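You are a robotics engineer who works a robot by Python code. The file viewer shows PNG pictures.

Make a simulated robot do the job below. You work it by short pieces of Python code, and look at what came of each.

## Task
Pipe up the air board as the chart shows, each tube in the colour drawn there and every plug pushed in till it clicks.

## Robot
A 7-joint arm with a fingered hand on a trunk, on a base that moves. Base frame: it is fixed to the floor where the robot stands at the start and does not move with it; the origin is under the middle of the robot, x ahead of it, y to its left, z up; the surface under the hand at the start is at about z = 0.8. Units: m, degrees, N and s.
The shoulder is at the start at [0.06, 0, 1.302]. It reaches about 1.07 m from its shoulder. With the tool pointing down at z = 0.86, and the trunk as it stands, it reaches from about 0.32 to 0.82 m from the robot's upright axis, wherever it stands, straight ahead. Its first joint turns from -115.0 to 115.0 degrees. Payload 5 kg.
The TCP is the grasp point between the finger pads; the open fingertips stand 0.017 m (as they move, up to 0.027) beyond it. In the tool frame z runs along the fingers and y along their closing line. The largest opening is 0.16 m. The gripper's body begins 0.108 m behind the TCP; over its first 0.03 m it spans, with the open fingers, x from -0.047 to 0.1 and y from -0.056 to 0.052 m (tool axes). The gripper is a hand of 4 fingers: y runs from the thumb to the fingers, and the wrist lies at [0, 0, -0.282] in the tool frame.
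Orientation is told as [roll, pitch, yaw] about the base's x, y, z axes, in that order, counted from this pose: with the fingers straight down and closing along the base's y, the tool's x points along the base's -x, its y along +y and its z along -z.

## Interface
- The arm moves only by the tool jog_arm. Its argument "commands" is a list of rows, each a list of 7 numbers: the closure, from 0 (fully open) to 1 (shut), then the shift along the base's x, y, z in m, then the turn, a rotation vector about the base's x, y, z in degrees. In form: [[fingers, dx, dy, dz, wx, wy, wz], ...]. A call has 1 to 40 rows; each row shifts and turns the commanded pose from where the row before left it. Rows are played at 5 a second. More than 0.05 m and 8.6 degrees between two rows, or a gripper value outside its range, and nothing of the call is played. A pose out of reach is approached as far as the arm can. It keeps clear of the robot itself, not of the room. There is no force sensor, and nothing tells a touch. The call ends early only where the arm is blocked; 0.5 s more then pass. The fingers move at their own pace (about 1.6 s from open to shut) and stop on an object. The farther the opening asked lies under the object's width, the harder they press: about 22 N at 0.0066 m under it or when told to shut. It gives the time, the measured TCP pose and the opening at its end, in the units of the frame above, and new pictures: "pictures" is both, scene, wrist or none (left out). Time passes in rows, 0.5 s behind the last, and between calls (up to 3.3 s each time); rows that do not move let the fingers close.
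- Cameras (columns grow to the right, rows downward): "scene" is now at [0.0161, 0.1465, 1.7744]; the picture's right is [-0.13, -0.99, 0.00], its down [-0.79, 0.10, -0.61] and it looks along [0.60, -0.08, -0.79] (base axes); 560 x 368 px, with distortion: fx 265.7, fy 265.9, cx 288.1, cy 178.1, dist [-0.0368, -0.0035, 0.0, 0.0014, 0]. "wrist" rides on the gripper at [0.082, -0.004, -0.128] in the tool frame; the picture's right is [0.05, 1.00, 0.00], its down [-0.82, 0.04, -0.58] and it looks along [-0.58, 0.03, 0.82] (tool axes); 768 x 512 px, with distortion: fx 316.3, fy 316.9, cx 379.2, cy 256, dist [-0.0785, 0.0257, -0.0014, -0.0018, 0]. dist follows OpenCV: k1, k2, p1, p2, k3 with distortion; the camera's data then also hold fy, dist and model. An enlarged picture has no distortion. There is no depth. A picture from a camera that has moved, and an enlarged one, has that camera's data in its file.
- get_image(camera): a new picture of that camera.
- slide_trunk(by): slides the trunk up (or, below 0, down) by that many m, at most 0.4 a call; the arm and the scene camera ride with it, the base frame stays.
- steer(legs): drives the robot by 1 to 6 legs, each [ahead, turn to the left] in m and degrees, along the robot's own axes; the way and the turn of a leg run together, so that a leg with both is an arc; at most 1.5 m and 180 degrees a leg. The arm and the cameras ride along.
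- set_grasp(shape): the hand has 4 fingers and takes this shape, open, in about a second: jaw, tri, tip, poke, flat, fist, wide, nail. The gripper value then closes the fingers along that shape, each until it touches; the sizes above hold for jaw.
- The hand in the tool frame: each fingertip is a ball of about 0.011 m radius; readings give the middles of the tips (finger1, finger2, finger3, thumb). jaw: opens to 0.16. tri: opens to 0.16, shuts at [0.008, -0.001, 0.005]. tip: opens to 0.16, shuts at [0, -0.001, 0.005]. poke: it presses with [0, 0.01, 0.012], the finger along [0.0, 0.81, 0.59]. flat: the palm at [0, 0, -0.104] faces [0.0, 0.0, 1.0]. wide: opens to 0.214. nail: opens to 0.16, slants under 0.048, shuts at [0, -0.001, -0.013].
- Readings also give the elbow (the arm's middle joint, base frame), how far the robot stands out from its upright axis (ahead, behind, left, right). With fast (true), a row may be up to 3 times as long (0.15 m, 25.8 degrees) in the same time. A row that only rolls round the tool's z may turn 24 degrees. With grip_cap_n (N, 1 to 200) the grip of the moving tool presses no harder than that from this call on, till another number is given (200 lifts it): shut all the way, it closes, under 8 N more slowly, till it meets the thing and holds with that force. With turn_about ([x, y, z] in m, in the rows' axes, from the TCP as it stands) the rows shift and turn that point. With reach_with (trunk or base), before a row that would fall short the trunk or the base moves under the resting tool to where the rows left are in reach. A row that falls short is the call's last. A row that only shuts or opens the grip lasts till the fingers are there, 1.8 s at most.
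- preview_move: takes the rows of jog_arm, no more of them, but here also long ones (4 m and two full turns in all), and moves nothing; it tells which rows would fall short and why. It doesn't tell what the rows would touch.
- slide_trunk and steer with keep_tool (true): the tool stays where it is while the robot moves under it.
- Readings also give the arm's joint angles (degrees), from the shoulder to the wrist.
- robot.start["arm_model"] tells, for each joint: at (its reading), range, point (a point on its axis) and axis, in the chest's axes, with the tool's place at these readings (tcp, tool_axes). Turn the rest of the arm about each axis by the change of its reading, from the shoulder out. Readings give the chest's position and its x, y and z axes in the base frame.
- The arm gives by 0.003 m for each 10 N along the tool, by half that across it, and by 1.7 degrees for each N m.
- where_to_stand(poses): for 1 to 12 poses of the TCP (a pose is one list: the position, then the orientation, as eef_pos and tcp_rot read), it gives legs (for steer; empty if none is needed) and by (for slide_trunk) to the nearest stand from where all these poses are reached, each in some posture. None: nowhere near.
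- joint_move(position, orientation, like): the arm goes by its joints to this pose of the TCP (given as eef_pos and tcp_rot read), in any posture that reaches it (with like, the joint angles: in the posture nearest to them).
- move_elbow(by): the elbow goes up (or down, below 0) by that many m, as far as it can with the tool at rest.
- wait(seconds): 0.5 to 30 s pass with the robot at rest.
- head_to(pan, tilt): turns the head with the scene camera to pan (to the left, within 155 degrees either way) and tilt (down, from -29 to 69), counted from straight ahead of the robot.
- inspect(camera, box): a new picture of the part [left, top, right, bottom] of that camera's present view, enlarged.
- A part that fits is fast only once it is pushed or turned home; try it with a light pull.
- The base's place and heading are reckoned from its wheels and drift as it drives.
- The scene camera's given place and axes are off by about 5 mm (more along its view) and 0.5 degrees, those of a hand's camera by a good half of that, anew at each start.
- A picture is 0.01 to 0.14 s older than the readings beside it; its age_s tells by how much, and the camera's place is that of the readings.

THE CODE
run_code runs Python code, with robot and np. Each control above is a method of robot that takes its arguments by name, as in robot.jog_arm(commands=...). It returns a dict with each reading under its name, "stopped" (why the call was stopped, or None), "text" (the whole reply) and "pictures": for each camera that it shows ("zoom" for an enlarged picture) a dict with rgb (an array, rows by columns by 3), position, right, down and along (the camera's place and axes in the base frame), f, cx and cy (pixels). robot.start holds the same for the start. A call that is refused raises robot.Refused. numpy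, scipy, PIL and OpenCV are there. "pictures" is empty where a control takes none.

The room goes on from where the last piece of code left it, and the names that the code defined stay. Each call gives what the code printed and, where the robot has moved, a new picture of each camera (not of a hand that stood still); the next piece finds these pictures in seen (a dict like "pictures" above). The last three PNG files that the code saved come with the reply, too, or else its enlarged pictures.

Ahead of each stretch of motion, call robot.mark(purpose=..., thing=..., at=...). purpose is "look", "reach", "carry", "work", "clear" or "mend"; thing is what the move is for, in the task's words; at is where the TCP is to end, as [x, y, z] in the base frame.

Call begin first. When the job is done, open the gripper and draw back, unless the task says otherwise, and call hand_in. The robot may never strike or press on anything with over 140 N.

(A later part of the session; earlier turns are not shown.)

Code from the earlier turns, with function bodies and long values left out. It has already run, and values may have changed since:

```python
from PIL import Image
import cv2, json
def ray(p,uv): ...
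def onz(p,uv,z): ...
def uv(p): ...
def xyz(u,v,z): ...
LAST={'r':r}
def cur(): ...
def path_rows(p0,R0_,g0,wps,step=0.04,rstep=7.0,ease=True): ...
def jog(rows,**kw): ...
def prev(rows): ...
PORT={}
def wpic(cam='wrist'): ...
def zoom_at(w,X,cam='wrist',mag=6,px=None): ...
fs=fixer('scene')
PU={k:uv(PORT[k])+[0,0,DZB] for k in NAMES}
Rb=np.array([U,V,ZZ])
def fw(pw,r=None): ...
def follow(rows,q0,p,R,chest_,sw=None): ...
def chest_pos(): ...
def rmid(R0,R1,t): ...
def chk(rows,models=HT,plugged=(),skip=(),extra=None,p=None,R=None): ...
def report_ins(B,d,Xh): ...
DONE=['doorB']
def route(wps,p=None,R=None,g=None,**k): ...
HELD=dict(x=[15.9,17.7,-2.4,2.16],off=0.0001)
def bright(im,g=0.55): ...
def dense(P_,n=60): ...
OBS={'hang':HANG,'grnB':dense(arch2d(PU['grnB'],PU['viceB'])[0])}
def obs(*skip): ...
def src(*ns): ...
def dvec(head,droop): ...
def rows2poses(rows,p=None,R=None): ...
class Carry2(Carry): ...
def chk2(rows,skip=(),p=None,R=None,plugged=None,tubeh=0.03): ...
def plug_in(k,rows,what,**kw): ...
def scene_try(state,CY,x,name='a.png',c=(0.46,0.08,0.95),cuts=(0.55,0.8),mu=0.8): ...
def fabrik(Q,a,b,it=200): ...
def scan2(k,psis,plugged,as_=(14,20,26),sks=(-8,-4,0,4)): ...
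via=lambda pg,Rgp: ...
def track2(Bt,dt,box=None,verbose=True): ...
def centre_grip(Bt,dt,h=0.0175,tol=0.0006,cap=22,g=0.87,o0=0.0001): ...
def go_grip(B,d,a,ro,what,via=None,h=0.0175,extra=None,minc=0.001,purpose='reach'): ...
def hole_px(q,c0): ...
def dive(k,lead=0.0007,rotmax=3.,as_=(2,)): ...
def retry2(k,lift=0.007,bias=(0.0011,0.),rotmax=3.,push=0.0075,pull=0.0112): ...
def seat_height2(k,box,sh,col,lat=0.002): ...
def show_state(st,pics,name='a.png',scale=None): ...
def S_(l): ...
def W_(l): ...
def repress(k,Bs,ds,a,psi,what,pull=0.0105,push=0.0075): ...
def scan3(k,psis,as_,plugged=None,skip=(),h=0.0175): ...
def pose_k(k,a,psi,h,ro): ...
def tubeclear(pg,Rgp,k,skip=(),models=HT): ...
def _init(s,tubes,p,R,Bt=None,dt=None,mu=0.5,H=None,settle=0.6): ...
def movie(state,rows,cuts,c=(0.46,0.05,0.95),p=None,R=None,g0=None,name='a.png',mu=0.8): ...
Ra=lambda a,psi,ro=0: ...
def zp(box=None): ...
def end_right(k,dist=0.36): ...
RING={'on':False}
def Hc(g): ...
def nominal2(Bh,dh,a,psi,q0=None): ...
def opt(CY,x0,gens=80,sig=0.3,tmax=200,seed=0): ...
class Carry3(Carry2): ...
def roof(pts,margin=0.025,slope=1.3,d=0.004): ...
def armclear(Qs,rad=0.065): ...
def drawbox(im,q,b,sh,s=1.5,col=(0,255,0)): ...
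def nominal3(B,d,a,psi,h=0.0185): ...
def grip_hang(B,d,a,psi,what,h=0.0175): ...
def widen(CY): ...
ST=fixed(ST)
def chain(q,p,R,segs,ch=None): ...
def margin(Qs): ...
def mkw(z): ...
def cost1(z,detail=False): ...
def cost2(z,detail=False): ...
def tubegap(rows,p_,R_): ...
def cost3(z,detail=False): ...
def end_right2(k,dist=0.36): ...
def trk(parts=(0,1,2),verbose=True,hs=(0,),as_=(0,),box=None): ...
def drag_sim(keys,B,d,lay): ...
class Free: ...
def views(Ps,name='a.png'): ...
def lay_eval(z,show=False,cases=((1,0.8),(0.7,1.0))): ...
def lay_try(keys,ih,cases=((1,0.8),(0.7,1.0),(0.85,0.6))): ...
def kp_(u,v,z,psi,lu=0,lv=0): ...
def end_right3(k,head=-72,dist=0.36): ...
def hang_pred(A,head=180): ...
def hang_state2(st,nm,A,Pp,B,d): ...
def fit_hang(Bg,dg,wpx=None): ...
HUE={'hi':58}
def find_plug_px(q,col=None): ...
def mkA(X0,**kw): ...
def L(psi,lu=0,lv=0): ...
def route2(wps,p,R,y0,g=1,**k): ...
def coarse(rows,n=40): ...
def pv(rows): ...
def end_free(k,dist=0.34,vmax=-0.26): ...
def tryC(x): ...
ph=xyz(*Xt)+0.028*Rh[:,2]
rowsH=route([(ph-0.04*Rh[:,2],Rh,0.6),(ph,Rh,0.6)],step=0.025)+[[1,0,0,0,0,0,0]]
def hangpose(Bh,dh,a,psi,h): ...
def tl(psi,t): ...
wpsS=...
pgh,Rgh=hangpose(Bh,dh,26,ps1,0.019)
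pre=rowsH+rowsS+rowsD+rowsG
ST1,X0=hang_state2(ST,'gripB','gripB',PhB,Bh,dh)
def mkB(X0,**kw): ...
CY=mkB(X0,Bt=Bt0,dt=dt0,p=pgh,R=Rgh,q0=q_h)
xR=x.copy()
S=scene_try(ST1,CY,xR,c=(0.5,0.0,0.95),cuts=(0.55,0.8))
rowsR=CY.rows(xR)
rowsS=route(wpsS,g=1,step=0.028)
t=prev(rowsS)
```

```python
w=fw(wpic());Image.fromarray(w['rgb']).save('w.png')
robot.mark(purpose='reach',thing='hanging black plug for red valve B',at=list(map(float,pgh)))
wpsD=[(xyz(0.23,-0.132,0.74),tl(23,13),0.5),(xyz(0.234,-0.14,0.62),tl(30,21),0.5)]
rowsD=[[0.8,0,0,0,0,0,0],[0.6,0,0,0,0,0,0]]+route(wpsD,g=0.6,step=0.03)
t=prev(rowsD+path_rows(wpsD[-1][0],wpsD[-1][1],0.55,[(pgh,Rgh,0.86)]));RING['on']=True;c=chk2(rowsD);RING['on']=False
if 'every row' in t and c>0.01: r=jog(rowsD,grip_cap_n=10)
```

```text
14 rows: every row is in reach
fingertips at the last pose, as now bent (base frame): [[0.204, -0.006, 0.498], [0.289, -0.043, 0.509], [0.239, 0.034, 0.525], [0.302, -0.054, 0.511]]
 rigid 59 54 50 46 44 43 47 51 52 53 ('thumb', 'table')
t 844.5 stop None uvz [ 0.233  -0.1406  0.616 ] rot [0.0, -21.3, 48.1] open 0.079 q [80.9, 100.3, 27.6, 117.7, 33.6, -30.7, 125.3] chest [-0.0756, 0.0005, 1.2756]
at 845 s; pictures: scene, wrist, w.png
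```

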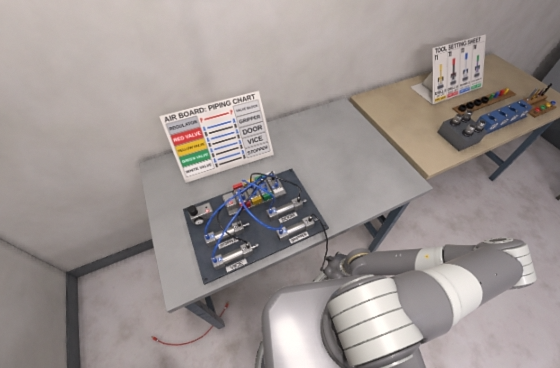

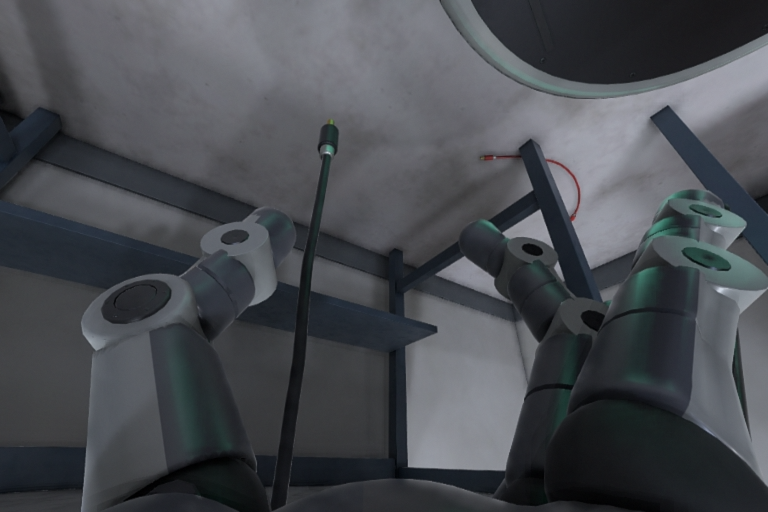

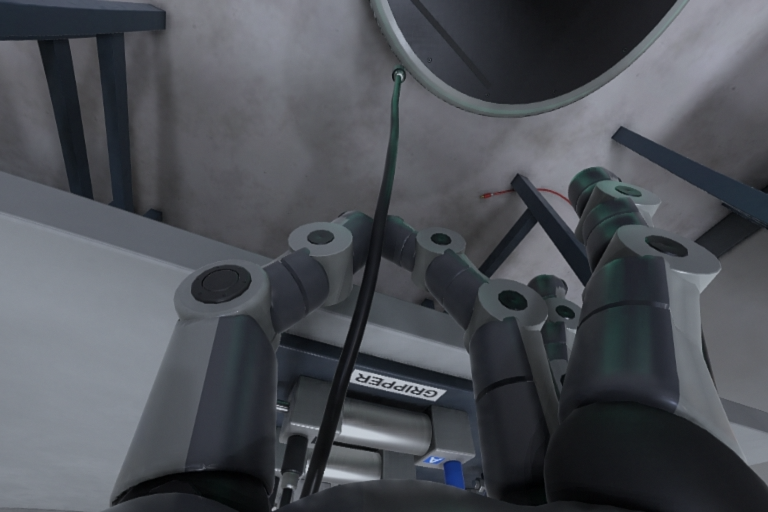

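```python
HUE['hi']=58
w=fw(wpic());Image.fromarray(w['rgb']).save('w.png')
im=w['rgb'].astype(int);m=im[100:190,280:400].max(2)<50;ys,xs=np.where(m);y0=ys.min();c=(xs[ys<y0+8].mean()+280,y0+104);print(c)
Bg=onz(w,c,0.495);print(uv(Bg))
B,d=fit_hang(Bg,dvec(0,88))
```

```text
(np.float64(332.64285714285717), np.int64(124))
[ 0.2694 -0.1594  0.495 ]
score 82 [ 0.2709 -0.1579  0.4963] [ 0.0138 -0.0283 -0.9995]
at 845 s; pictures: w.png, fit.png
```

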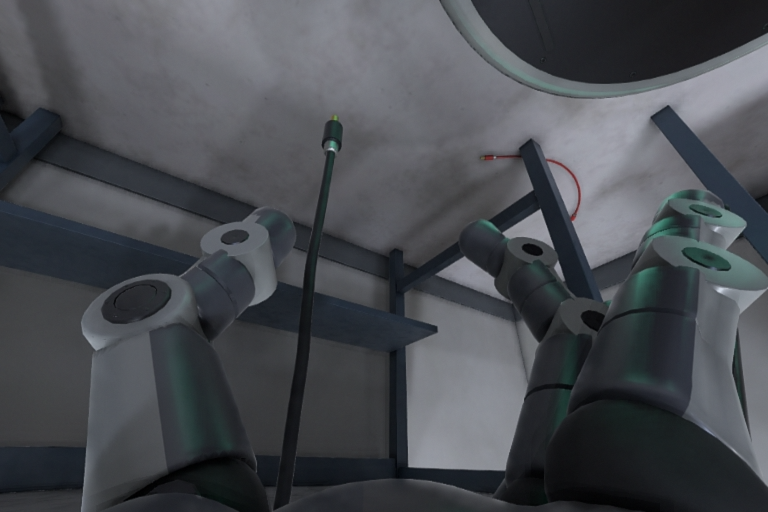

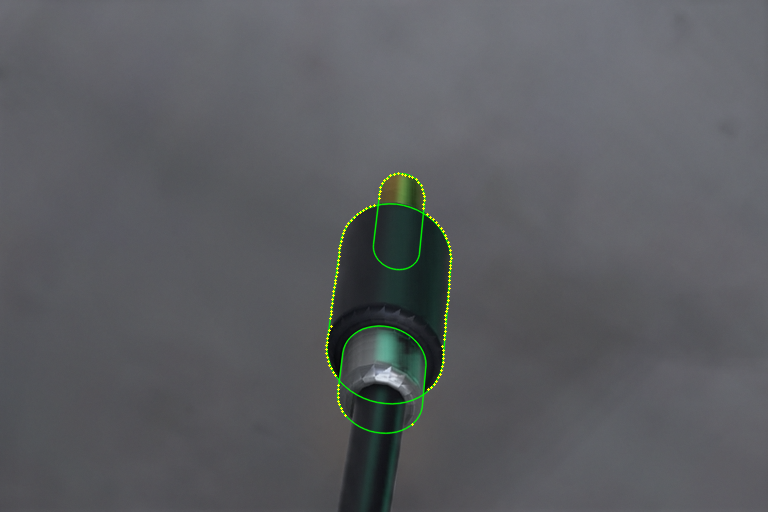

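```python
pgh,Rgh=hangpose(B,d,26,32,0.019);p,R=cur()
rws=route([(0.45*p+0.55*pgh+0.006*Rgh[:,0],rmid(R,Rgh,0.4),0.7),(pgh,Rgh,0.86)],step=0.022,rstep=6.5)
Qs=follow(rws,LAST['r']['joint angles'],p,R,chest_pos());armclear(Qs)
CY=widen(Carry2('redB',X0,38,205,K=8,port='gripB',Bt=Rgh.T@(B-pgh),dt=Rgh.T@d,p=pgh,R=Rgh,q0=Qs[-1][:7]));xR[-1]=206;rowsR=CY.rows(xR)
print(max(np.linalg.norm(r_[1:4]) for r_ in rowsR),max(np.linalg.norm(r_[4:7]) for r_ in rowsR))
ok=pv(rws+rowsR+[[1,0,0,-0.03,0,0,0]]);chk2(rowsR,p=pgh,R=Rgh);chk(rowsR,extra=obs(),p=pgh,R=Rgh)
if ok:
    res=grip_hang(B,d,26,32,'hanging black plug for red valve B',h=0.019);print(res,LAST['r']['opening'],HELD.get('x'))
```

```text
arm 108 99 92 87 83 81 | elbow [-0.04 -0.34  1.09] wrist [ 0.16 -0.22  0.77]
0.041529270315775184 7.915492984654181
45 every row is in reach
 rigid 69 60 54 46 43 40 24 16 30 48 68 96 107 107 114 117 118 124 128 128 124 121 119 114 102 94 89 83 79 71 60 48 37 29 24 21 20 20 ('thumb', 'table')
69 59 54 45 43 37 21 13 28 44 65 94 104 104 80 61 49 49 48 51 38 38 42 39 37 39 35 35 39 41 40 31 23 18 15 13 12 12 ('f3', 'tube')
7 rows: every row is in reach
fingertips at the last pose, as now bent (base frame): [[0.186, -0.012, 0.517], [0.267, -0.033, 0.513], [0.222, 0.029, 0.543], [0.344, -0.101, 0.518]]
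56 61 61 65 72 77 77 ('palm', 'table')
t 848.0 stop None uvz [ 0.2667 -0.159   0.5202] rot [-1.5, -25.8, 49.8] open 0.0225 q [72.3, 110.0, 23.7, 96.7, 8.4, -15.2, 142.3] chest [-0.0757, 0.0001, 1.2763]
t 848.0 sc 99 a 25.6 skew -0.5 h 17.43 off 2.23 y -0.08 open 0.0225
t 848.7 stop None uvz [ 0.2656 -0.1616  0.5199] rot [-1.5, -25.8, 49.8] open 0.0204 q [72.5, 109.7, 23.6, 96.8, 8.4, -15.1, 142.2] chest [-0.0757, 0.0001, 1.2763]
t 848.7 sc 120 a 25.9 skew -0.4 h 19.52 off 0.71 y 1.94 open 0.0204
t 849.2 stop None uvz [ 0.2638 -0.1588  0.5203] rot [-1.5, -25.8, 49.8] open 0.0203 q [72.8, 109.8, 23.5, 97.0, 8.3, -15.2, 142.1] chest [-0.0758, 0.0001, 1.2763]
t 849.2 sc 115 a 25.9 skew -0.4 h 19.36 off -0.04 y 0.47 open 0.0203
t 850.5 stop None uvz [ 0.2639 -0.1588  0.5202] rot [-1.5, -25.8, 49.8] open 0.0106 q [72.8, 109.8, 23.5, 97.0, 8.3, -15.2, 142.1] chest [-0.0757, 0.0001, 1.2763]
t 850.5 sc 71 n [37, 48, 19] h 18.43 a 26.1 skew -1.2 y 0.60
(array([ 0.3035, -0.0676,  0.4982]), array([ 0.0303, -0.034 , -0.999 ])) 0.0106 [18.4316 26.1486 -1.2368  0.6018]
at 851 s; pictures: scene, wrist, fit.png
```

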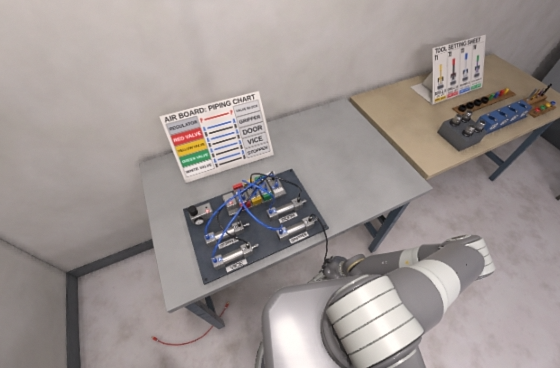

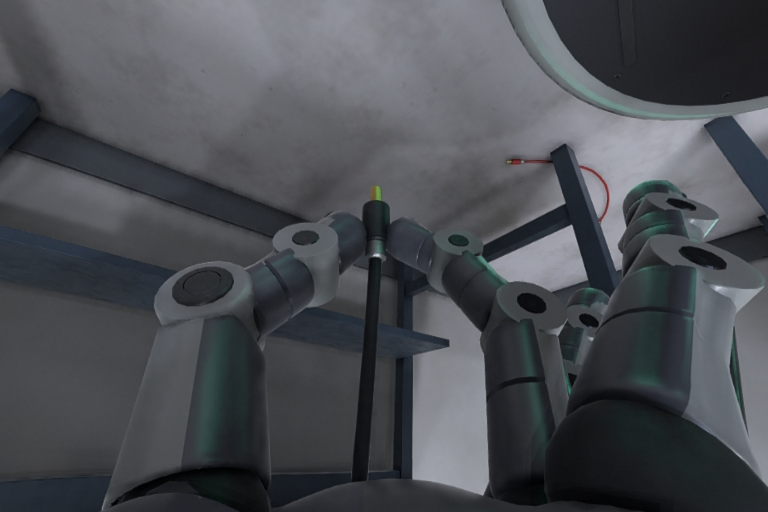

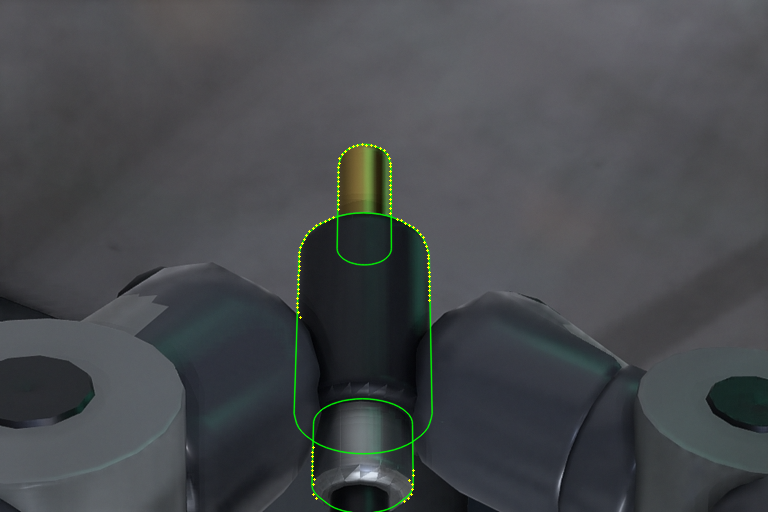

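```python
HUE['hi']=32
trk()
x=xR.copy();x[0]-=0.006;x[6]-=0.016;x[12]-=0.005
CY=widen(Carry2('redB',X0,38,205,K=8,port='gripB'));rows=CY.rows(x)
mx=max(np.linalg.norm(r_[1:4]) for r_ in rows),max(np.linalg.norm(r_[4:7]) for r_ in rows);print(mx)
t=prev(rows);c=chk2(rows)
if mx[0]<0.05 and mx[1]<8.6 and 'every row' in t and HELD['s']>45 and abs(HELD['x'][1]-26)<3 and c>0.012:
    ok=plug_in('redB',rows,'black tube to red valve port B');print(ok,DONE)
```

```text
t 850.5 sc 70 n [37, 48, 19] h 18.42 a 26.2 skew -1.2 y 0.60
(np.float64(0.042265210805523264), np.float64(7.915491977489176))
38 rows: every row is in reach
fingertips at the last pose, as now bent (base frame): [[0.66, 0.194, 0.9], [0.568, 0.243, 0.902], [0.619, 0.158, 0.925], [0.548, 0.266, 0.904]]
 rigid 70 61 56 48 47 47 36 28 37 55 70 95 107 106 113 116 117 123 128 127 124 121 119 115 103 96 90 85 80 72 60 48 37 29 25 22 21 21 ('f3', 'plug grnB')
t 858.8 stop None uvz [0.612  0.0682 0.9079] rot [1.1, -26.4, -136.4] open 0.0102 q [-19.6, 79.1, 21.3, 42.1, -62.2, 106.5, 49.3] chest [-0.0755, 0.0017, 1.2758]
t 858.8 sc 63 n [38, 47, 11] h 19.07 a 29.1 skew -3.3 y 1.20
seen ['P', 'redB'] shift [ 2.09 -0.83  0.88] sd [0.48 0.45 0.61] chi 1.6
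tip-hole fwd -0.75 left -2.35 up 10.58 | tilt pin fwd -2.7 left -2.2 | gap 23.46
t 862.1 sc 54 n [39, 50, 17] h 19.11 a 30.3 skew -3.8 y 1.22
tip-hole fwd -1.09 left 0.09 up 2.70 | tilt pin fwd -3.7 left -2.7 | gap 15.56
t 865.0 sc 66 n [52, 20] h 18.65 a 30.1 skew -4.5 y 1.23
tip-hole fwd 0.19 left -0.15 up -3.89 | tilt pin fwd -3.5 left -3.4 | gap 8.96
t 866.4 sc 43 n [42, 16] h 17.70 a 28.7 skew -3.9 y 1.32
  (no tracking)
tip-hole fwd 1.18 left 0.37 up -14.82 | tilt pin fwd -2.4 left -2.8 | gap -1.95
t 867.3 sc 54 n [51, 17] h 18.93 a 30.4 skew -3.5 y 0.83
tip-hole fwd -0.00 left -0.22 up -13.60 | tilt pin fwd -3.8 left -2.3 | gap -0.74
pull: plug moved 1.21 mm, hand rose 2.40 mm; t 867.3
False ['doorB', 'grnB', 'viceB', 'viceA', 'whtB', 'stopB', 'whtA', 'grnA', 'stopA', 'doorA', 'yelA', 'yelB', 'gripA', 'redA', 'gripB']
at 867 s; pictures: scene, wrist, fit.png
```

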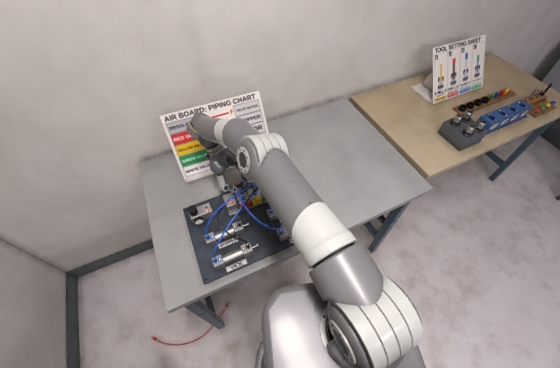

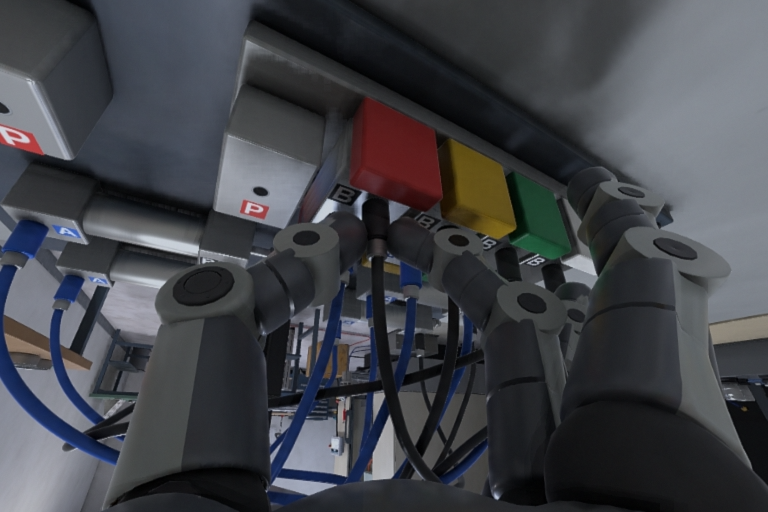

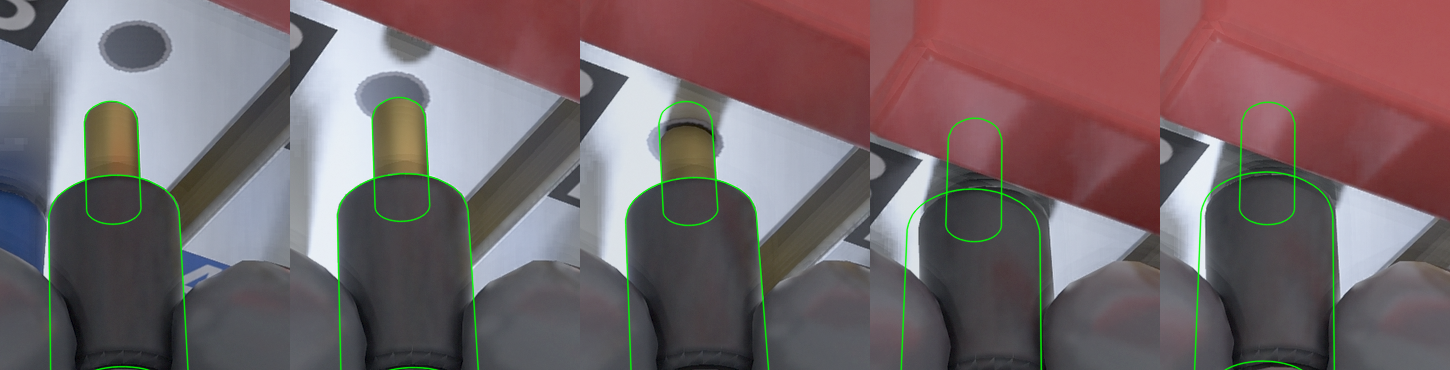

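```python
r0=LAST['r'];print(r0['eef_pos'],r0['opening'])
trk(parts=(1,2),hs=(0,1));report_ins(HELD['B'],HELD['d'],LAST['Xh'])
w=fw(wpic());q=fw(zoom_at(w,LAST['Xh']+[0,0,0.004],mag=8));Image.fromarray(bright(q['rgb'],0.7)).save('z.png')
print(uv(LAST['Xh']),PU['redB'])
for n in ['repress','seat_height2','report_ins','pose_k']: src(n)
```

```text
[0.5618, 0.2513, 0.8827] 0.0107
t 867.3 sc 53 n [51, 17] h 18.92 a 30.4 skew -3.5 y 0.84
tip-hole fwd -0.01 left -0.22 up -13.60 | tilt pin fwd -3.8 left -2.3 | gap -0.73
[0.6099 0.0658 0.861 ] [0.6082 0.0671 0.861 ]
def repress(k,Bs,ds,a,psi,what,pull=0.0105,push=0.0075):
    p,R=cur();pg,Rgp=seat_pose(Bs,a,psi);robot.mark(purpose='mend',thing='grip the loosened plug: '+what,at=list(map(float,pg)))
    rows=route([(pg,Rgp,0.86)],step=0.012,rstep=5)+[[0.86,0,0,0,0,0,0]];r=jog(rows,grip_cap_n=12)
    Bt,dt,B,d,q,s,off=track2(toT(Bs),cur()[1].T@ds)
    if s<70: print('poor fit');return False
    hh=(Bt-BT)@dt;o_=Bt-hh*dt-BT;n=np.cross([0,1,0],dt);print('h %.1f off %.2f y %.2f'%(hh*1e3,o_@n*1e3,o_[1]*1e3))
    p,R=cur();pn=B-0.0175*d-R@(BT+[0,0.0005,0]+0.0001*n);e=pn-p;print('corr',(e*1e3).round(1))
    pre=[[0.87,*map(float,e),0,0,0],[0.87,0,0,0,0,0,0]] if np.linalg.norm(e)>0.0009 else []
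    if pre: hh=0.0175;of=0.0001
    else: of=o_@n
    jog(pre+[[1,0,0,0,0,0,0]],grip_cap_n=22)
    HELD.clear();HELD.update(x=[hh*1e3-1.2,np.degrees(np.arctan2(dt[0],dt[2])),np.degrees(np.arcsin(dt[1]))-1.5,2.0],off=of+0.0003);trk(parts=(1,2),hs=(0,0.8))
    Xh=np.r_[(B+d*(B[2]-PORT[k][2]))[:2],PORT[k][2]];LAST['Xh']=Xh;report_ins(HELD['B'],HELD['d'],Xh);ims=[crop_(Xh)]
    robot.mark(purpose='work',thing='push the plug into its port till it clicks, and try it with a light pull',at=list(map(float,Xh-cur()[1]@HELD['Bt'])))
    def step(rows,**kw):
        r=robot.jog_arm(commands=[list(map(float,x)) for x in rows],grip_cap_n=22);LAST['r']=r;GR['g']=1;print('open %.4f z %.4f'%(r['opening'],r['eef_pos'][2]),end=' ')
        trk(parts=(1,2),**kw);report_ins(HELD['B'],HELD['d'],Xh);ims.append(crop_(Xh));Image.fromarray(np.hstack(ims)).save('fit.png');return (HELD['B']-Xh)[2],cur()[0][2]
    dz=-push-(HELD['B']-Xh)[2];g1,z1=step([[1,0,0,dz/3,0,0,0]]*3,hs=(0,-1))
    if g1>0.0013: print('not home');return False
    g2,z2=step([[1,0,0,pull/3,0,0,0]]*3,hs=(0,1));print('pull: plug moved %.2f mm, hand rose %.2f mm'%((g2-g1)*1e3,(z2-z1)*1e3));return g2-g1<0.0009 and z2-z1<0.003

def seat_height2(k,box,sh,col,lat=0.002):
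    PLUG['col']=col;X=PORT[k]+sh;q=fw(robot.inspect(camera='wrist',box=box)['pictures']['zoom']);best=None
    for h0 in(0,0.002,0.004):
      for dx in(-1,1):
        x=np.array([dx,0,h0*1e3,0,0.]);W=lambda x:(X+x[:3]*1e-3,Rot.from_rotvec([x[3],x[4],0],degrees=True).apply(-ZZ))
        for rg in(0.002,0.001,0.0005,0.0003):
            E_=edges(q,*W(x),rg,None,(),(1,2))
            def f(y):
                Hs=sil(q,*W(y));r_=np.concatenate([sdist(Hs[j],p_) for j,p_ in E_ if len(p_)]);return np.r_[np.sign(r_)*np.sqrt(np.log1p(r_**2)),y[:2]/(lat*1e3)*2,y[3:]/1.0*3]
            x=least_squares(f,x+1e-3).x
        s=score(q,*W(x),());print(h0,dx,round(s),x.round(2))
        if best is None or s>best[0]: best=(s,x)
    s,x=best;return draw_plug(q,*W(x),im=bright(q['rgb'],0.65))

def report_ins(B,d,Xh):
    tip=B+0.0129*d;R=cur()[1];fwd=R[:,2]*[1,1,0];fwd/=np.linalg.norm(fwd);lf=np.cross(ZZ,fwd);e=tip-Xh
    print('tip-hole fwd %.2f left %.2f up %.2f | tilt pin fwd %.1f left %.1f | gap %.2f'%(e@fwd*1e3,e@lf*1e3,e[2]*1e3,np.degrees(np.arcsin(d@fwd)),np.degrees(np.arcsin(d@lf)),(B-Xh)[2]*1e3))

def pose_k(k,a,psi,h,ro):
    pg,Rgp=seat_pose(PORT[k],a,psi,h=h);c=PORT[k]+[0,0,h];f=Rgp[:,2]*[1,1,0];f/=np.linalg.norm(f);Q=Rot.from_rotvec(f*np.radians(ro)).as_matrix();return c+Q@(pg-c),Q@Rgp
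at 867 s; pictures: z.png
```

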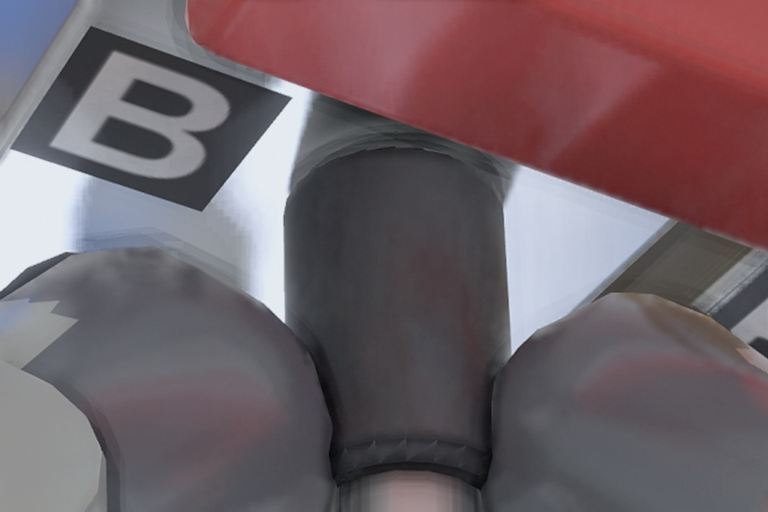

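```python
if 'redB' not in DONE: DONE.append('redB')
print(LAST['r']['text'])
st_=S.state();ST['gripB']=('gripB','redB',fabrik(st_['gripB'][2],PU['gripB']+[0,0,0.03],PU['redB']+[0,0,0.03]));OBS['gripB']=dense(ST['gripB'][2],100)
sc=fs(wpic('scene'));zr=fs(robot.inspect(camera='scene',box=[130,270,260,360])['pictures']['zoom']);Image.fromarray(bright(zr['rgb'],0.8)).save('s.png')
Image.fromarray(cv2.resize(sc['rgb'],None,fx=2,fy=2,interpolation=cv2.INTER_CUBIC)).save('a.png')
```

```text
clock: 867.3
eef_pos: [0.5618, 0.2513, 0.8827]
tcp_rot: [1.1, -26.7, -136.4]
opening: 0.0107
shape: tip
fingertips: [[0.0303, 0.094, 0.0041], [-0.0002, 0.0129, 0.007], [-0.0305, 0.108, -0.0011], [-0.0015, -0.0168, 0.0034]]
joint angles: [-20.0, 81.7, 20.6, 40.3, -61.6, 105.3, 49.4]
elbow: [0.3449, 0.1484, 1.2968]
joints allow a turn about the tool's z of: [130.0, -220.0]
trunk travel left (down, up): [-0.885, 0.105]
robot x, y, heading: [-0.0756, 0.0037, 0.0]
stands out: [0.784, 0.302, 0.403, 0.345]
chest position: [-0.0756, 0.0008, 1.275]
chest axes: [[1.0, 0.0013, -0.0007], [-0.0013, 1.0, -0.0006], [0.0007, 0.0006, 1.0]]
head pan, tilt: [-7.5, 52.6]
at 867 s; pictures: s.png, a.png
```

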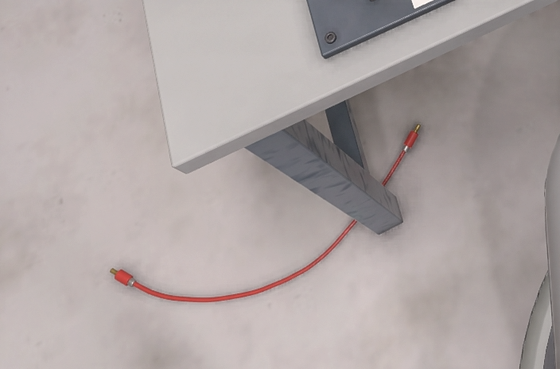

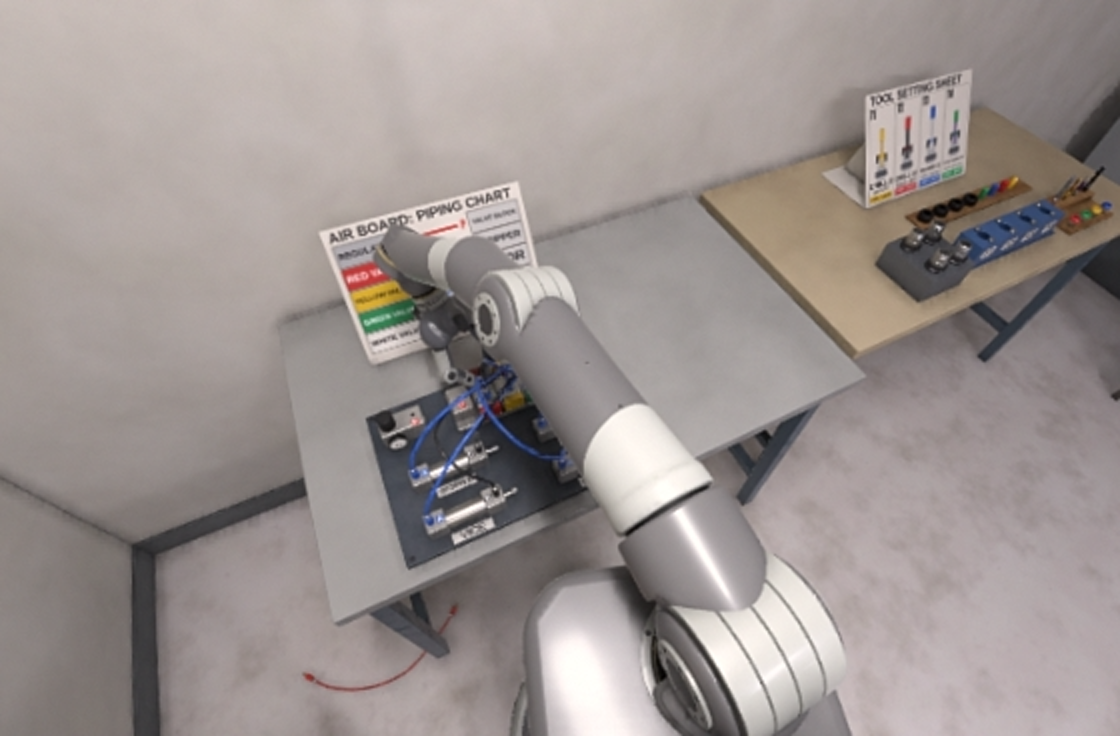

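```python
p,R=cur();print(uv(p))
wps=[(xyz(0.64,0.082,0.905),L(-154,-23,-11),0.84),(xyz(0.665,0.125,0.965),L(-150,-14,-9),0.82),(xyz(0.625,0.25,1.04),L(-135,0,-2),0.8),(xyz(0.47,0.39,1.06),L(-120,0,0),0.8)]
rowsX=[[0.86,0,0,-0.004,0,0,0]]+route(wps,p=p+[0,0,-0.004],R=R,g=0.86,step=0.033)
RING['on']=True;t=prev(rowsX);c1=chk2(rowsX);RING['on']=False;c2=chk(rowsX,extra=obs())
Qs=follow(rowsX,LAST['r']['joint angles'],p,R,chest_pos());armclear(Qs);print(Qs[-1].round(0))
if 'every row' in t and c1>0.002:
    robot.mark(purpose='clear',thing='red valve B plug',at=list(map(float,wps[-1][0])))
    r=jog(rowsX[:7],grip_cap_n=12)
    wB=fw(wpic());q=fw(zoom_at(wB,PORT['redB']+[0,0,0.008],mag=5));Image.fromarray(bright(q['rgb'],0.7)).save('z.png');Image.fromarray(wB['rgb']).save('w.png')
    r=jog(rowsX[7:],grip_cap_n=12)
```

```text
[0.612  0.0654 0.8827]
17 rows: every row is in reach
fingertips at the last pose, as now bent (base frame): [[0.424, 0.526, 1.059], [0.339, 0.514, 1.056], [0.426, 0.465, 1.063], [0.31, 0.52, 1.059]]
 rigid -1 1 24 52 80 106 109 112 120 129 135 140 146 155 168 169 170 ('f2', 'bcap')
0 0 22 45 69 89 97 109 120 128 134 139 146 146 145 145 146 ('f2', 'bcap')
 arm 88 89 75 68 3 -7 8 39 75 108 136 169 203 237 272 302 310 | elbow [0.28 0.25 1.35] wrist [0.56 0.51 1.44]
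[-62.  76. -60.   6. -74. 164. -65.   0.]
at 867 s; pictures: scene, wrist
```

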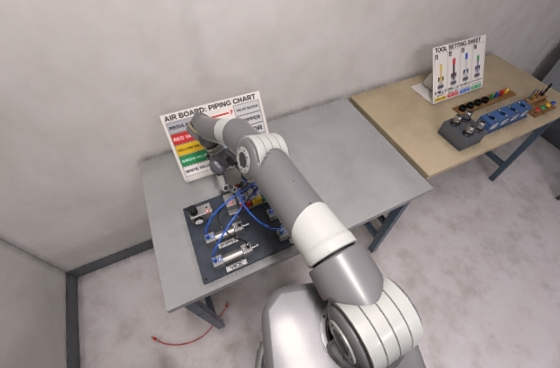

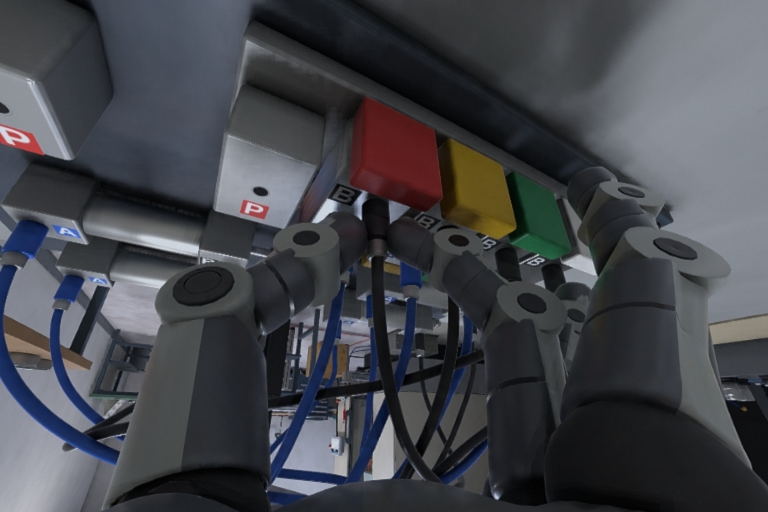

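```python
wps=[(xyz(0.628,0.076,0.905),L(-154,-21,-10),0.85),(xyz(0.652,0.115,0.96),L(-150,-8,-6),0.82),(xyz(0.615,0.24,1.03),L(-135,5,2),0.8),(xyz(0.47,0.39,1.05),L(-120,3,3),0.8)]
rowsX=[[0.86,0,0,-0.003,0,0,0]]+route(wps,p=p+[0,0,-0.003],R=R,g=0.86,step=0.03)
RING['on']=True;t=prev(rowsX);c1=chk2(rowsX);RING['on']=False;c2=chk(rowsX,extra=obs())
Qs=follow(rowsX,LAST['r']['joint angles'],p,R,chest_pos());c3=armclear(Qs);print(Qs[::3].round(0))
if 'every row' in t and c1>0.002 and c3>0.03:
    robot.mark(purpose='clear',thing='red valve B plug',at=list(map(float,wps[-1][0])))
    r=jog(rowsX[:7],grip_cap_n=12)
    wB=fw(wpic());q=fw(zoom_at(wB,PORT['redB']+[0,0,0.008],mag=5));Image.fromarray(bright(q['rgb'],0.7)).save('z.png');Image.fromarray(wB['rgb']).save('w.png')
    r=jog(rowsX[7:],grip_cap_n=12)
```

```text
18 rows: every row is in reach
fingertips at the last pose, as now bent (base frame): [[0.425, 0.526, 1.053], [0.339, 0.514, 1.047], [0.426, 0.464, 1.053], [0.31, 0.52, 1.049]]
 rigid 0 4 22 47 73 96 105 105 109 117 122 128 132 139 149 159 160 161 ('thumb', 'plug redB')
0 2 16 34 57 76 80 90 103 116 122 127 132 137 137 137 138 140 ('f2', 'bcap')
 arm 89 99 125 153 176 192 206 217 228 240 253 267 281 295 308 321 334 340 | elbow [0.28 0.08 1.52] wrist [0.45 0.38 1.33]
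[[-20.  82.  20.  39. -62. 106.  49.   1.]
 [-17.  72.  26.  51. -58.  93.  57.   1.]
 [-14.  60.  33.  68. -55.  74.  66.   1.]
 [-14.  53.  38.  80. -55.  63.  71.   1.]
 [-19.  50.  40.  84. -56.  63.  73.   1.]
 [-24.  48.  43.  89. -56.  62.  76.   1.]]
t 869.2 stop None uvz [0.6498 0.1598 0.998 ] rot [1.2, -1.6, -126.4] open 0.03 q [-12.5, 60.1, 35.1, 69.2, -56.7, 73.6, 67.1] chest [-0.0749, 0.0012, 1.2761]
t 871.8 stop None uvz [0.4687 0.3905 1.0523] rot [1.3, 4.6, -101.8] open 0.0306 q [-24.4, 47.3, 46.1, 92.3, -57.7, 62.2, 79.3] chest [-0.0755, 0.0006, 1.2753]
at 872 s; pictures: scene, wrist, z.png, w.png
```

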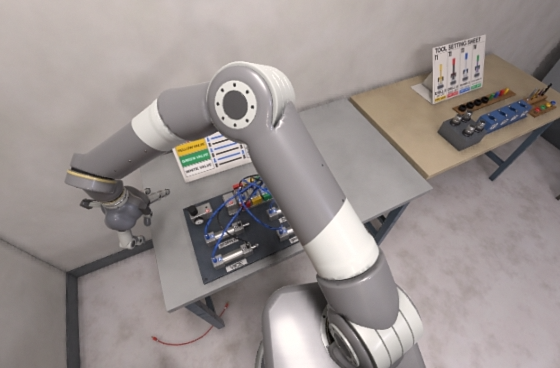

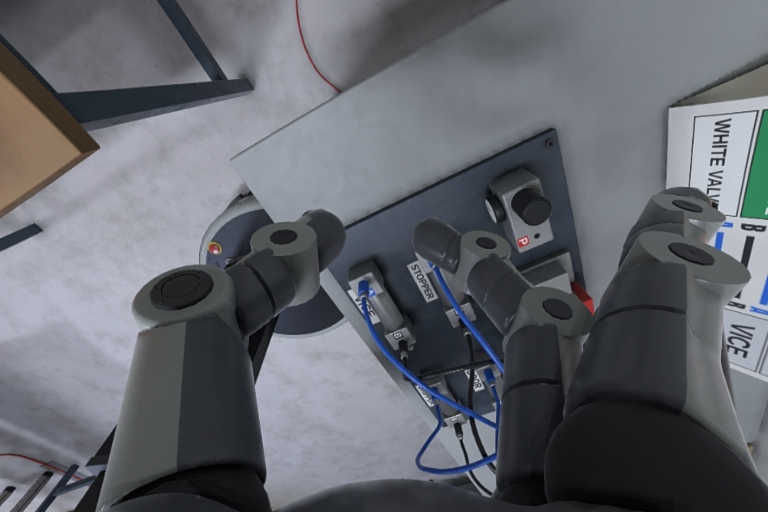

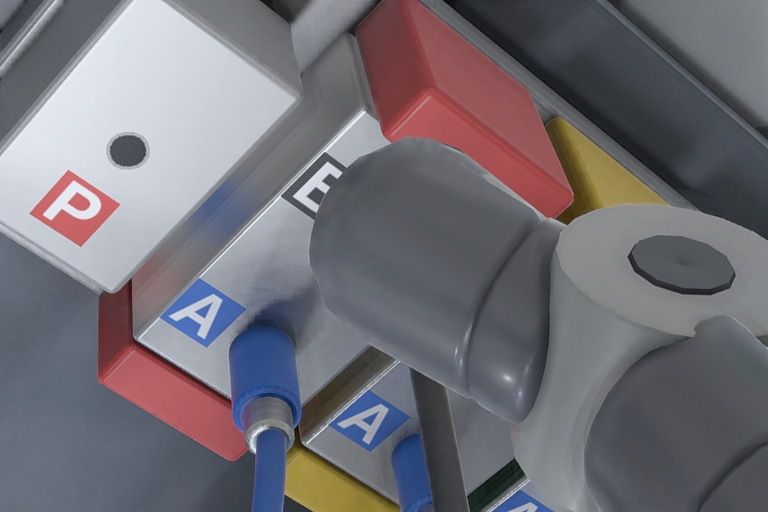

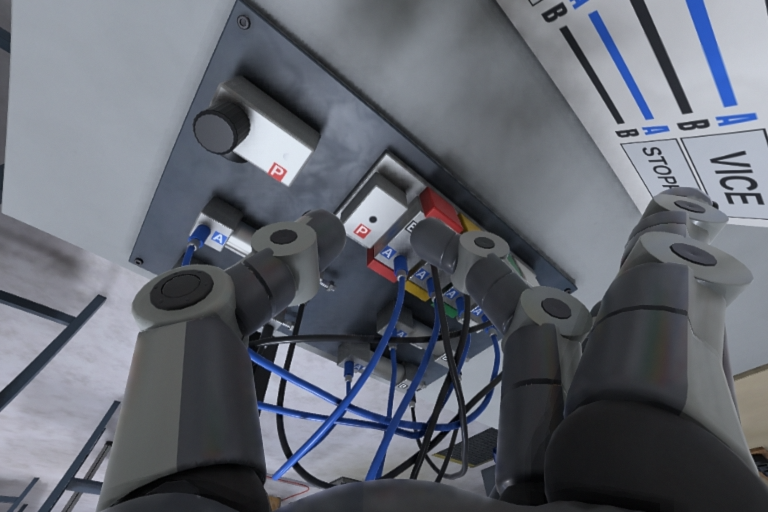

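```python
wL=fw(wpic());sc0=fs(wpic('scene'))
robot.mark(purpose='look',thing='red tube on the floor and the gap between the tables',at=list(map(float,cur()[0])))
r=robot.head_to(pan=62,tilt=64);LAST['r']=r
sc1=fs(r['pictures']['scene']);Image.fromarray(cv2.resize(bright(sc1['rgb'],0.85),None,fx=2.4,fy=2.4,interpolation=cv2.INTER_CUBIC)).save('a.png')
print(uv(sc1['position']),uv(sc0['position']));print(robot.start['arm_model'])
```

```text
[-0.0371  0.2337  1.74  ] [-0.0152  0.1605  1.7533]
{'at': [41.68, 17.42, -4.0, 114.74, -13.21, 55.9, -151.45], 'range': [[-112.0, 112.0], [-18.0, 155.0], [-147.0, 147.0], [2.0, 147.0], [-164.0, 164.0], [-164.0, 164.0], [-172.0, 172.0]], 'point': [[0.06, 0.0, -0.0999], [0.06, 0.0001, 0.0001], [0.0859, -0.023, 0.1108], [0.1727, -0.104, 0.3574], [0.2559, -0.1903, 0.3024], [0.3923, -0.3343, 0.1231], [0.3923, -0.3343, 0.0531]], 'axis': [[0.0, 0.0, -1.0], [0.6649, 0.7469, 0.0], [0.2236, -0.199, 0.9541], [0.713, 0.7009, -0.0209], [0.51, -0.5388, -0.6705], [0.7609, 0.4139, -0.4997], [0.0004, 0.0003, -1.0]], 'slides': [False, False, False, False, False, False, False], 'tcp': [0.3924, -0.3342, -0.1586], 'tool_axes': [[-1.0, 0.0001, -0.0004], [0.0001, 1.0, 0.0003], [0.0004, 0.0003, -1.0]]}
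at 874 s; pictures: scene, wrist, a.png
```

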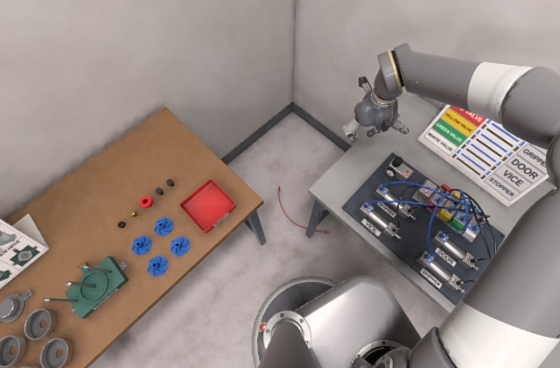

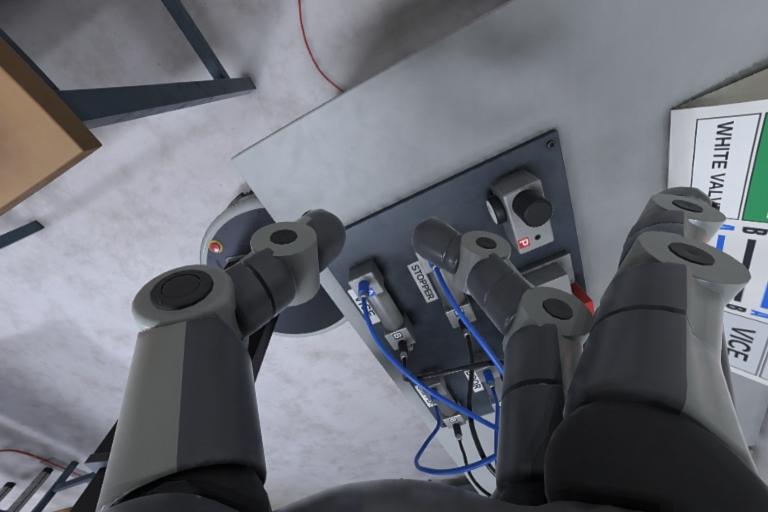

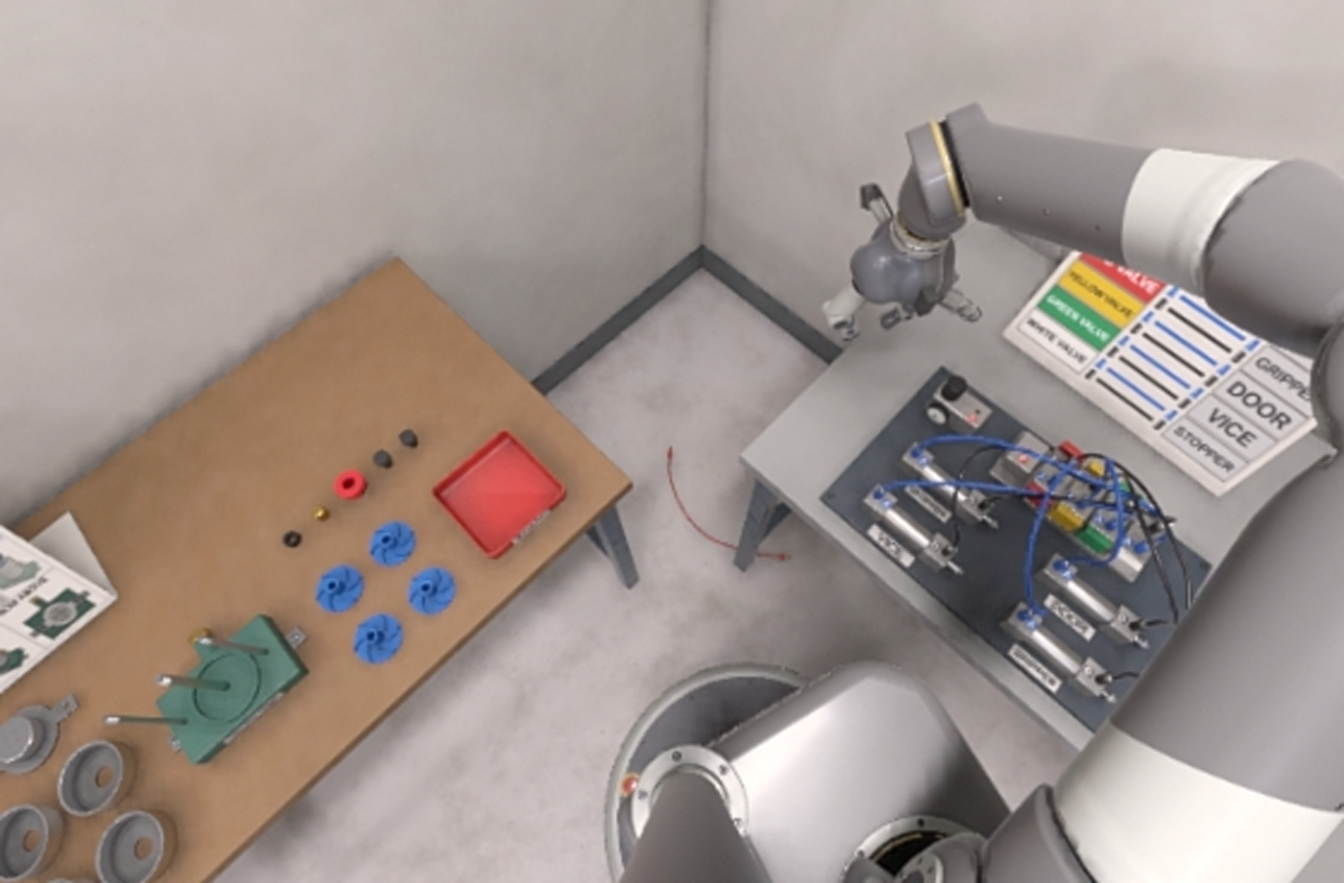

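```python
def tri2(a,pa,b,pb):
    o1,d1=ray(a,pa);o2,d2=ray(b,pb);t=np.linalg.lstsq(np.c_[d1,-d2],o2-o1,rcond=None)[0];X1,X2=o1+t[0]*d1,o2+t[1]*d2;return uv((X1+X2)/2).round(3),round(float(np.linalg.norm(X1-X2)),3)
wL=fw(r['pictures']['wrist']) if 'wrist' in r['pictures'] else fw(wpic())
print('side corner',tri2(sc1,(632/2.4,485/2.4),wL,(101,145)));print('table corner',tri2(sc1,(741/2.4,457/2.4),wL,(232,159)))
for nm,c,z_ in [('side far corner',(398,257),0.8),('side edge',(210,878),0.8),('side foot',(633,588),0),('foot',(743,571),0),('room corner',(702,265),0),('chest',(860,662),1.17),('chest r',(960,735),1.17),('chest l',(712,742),1.17),('base',(740,664),0.2),('base',(610,780),0.2)]:
    print(nm,uv(onz(sc1,(c[0]/2.4,c[1]/2.4),z_)).round(3))
zt=fs(robot.inspect(camera='scene',box=[245,175,345,250])['pictures']['zoom']);Image.fromarray(cv2.resize(bright(zt['rgb'],0.8),None,fx=2,fy=2,interpolation=cv2.INTER_CUBIC)).save('s.png')
im=zt['rgb'].astype(int);m=(im[...,0]-im[...,1]>45)&(im[...,0]-im[...,2]>45);m[:, :60]=False;pts=np.argwhere(m)[:,::-1];TP=np.array([uv(onz(zt,c,0.003)) for c in pts[::6]]);TP=TP[(TP[:,0]>0.25)];o=np.argsort(TP[:,1]);print(np.array([TP[o][i:i+12].mean(0) for i in range(0,len(TP),max(1,len(TP)//16))]).round(3))
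```

```text
side corner (array([0.159, 0.543, 0.777]), 0.003)
table corner (array([0.307, 0.447, 0.8  ]), 0.002)
side far corner [0.165 1.187 0.8  ]
side edge [-0.589  0.545  0.8  ]
side foot [0.112 0.582 0.   ]
foot [0.352 0.398 0.   ]
room corner [1.043 1.201 0.   ]
chest [0.101 0.164 1.17 ]
chest r [0.112 0.069 1.17 ]
chest l [-0.031  0.213  1.17 ]
base [0.143 0.242 0.2  ]
base [-0.226  0.285  0.2  ]
[[0.458 0.342 0.003]
 [0.451 0.352 0.003]
 [0.43  0.379 0.003]
 [0.39  0.445 0.003]
 [0.371 0.485 0.003]
 [0.36  0.512 0.003]
 [0.354 0.539 0.003]
 [0.353 0.568 0.003]
 [0.356 0.597 0.003]
 [0.363 0.623 0.003]
 [0.368 0.652 0.003]
 [0.378 0.68  0.003]
 [0.393 0.706 0.003]
 [0.408 0.733 0.003]
 [0.429 0.756 0.003]
 [0.457 0.778 0.003]
 [0.453 0.8   0.003]]
at 874 s; pictures: s.png
```

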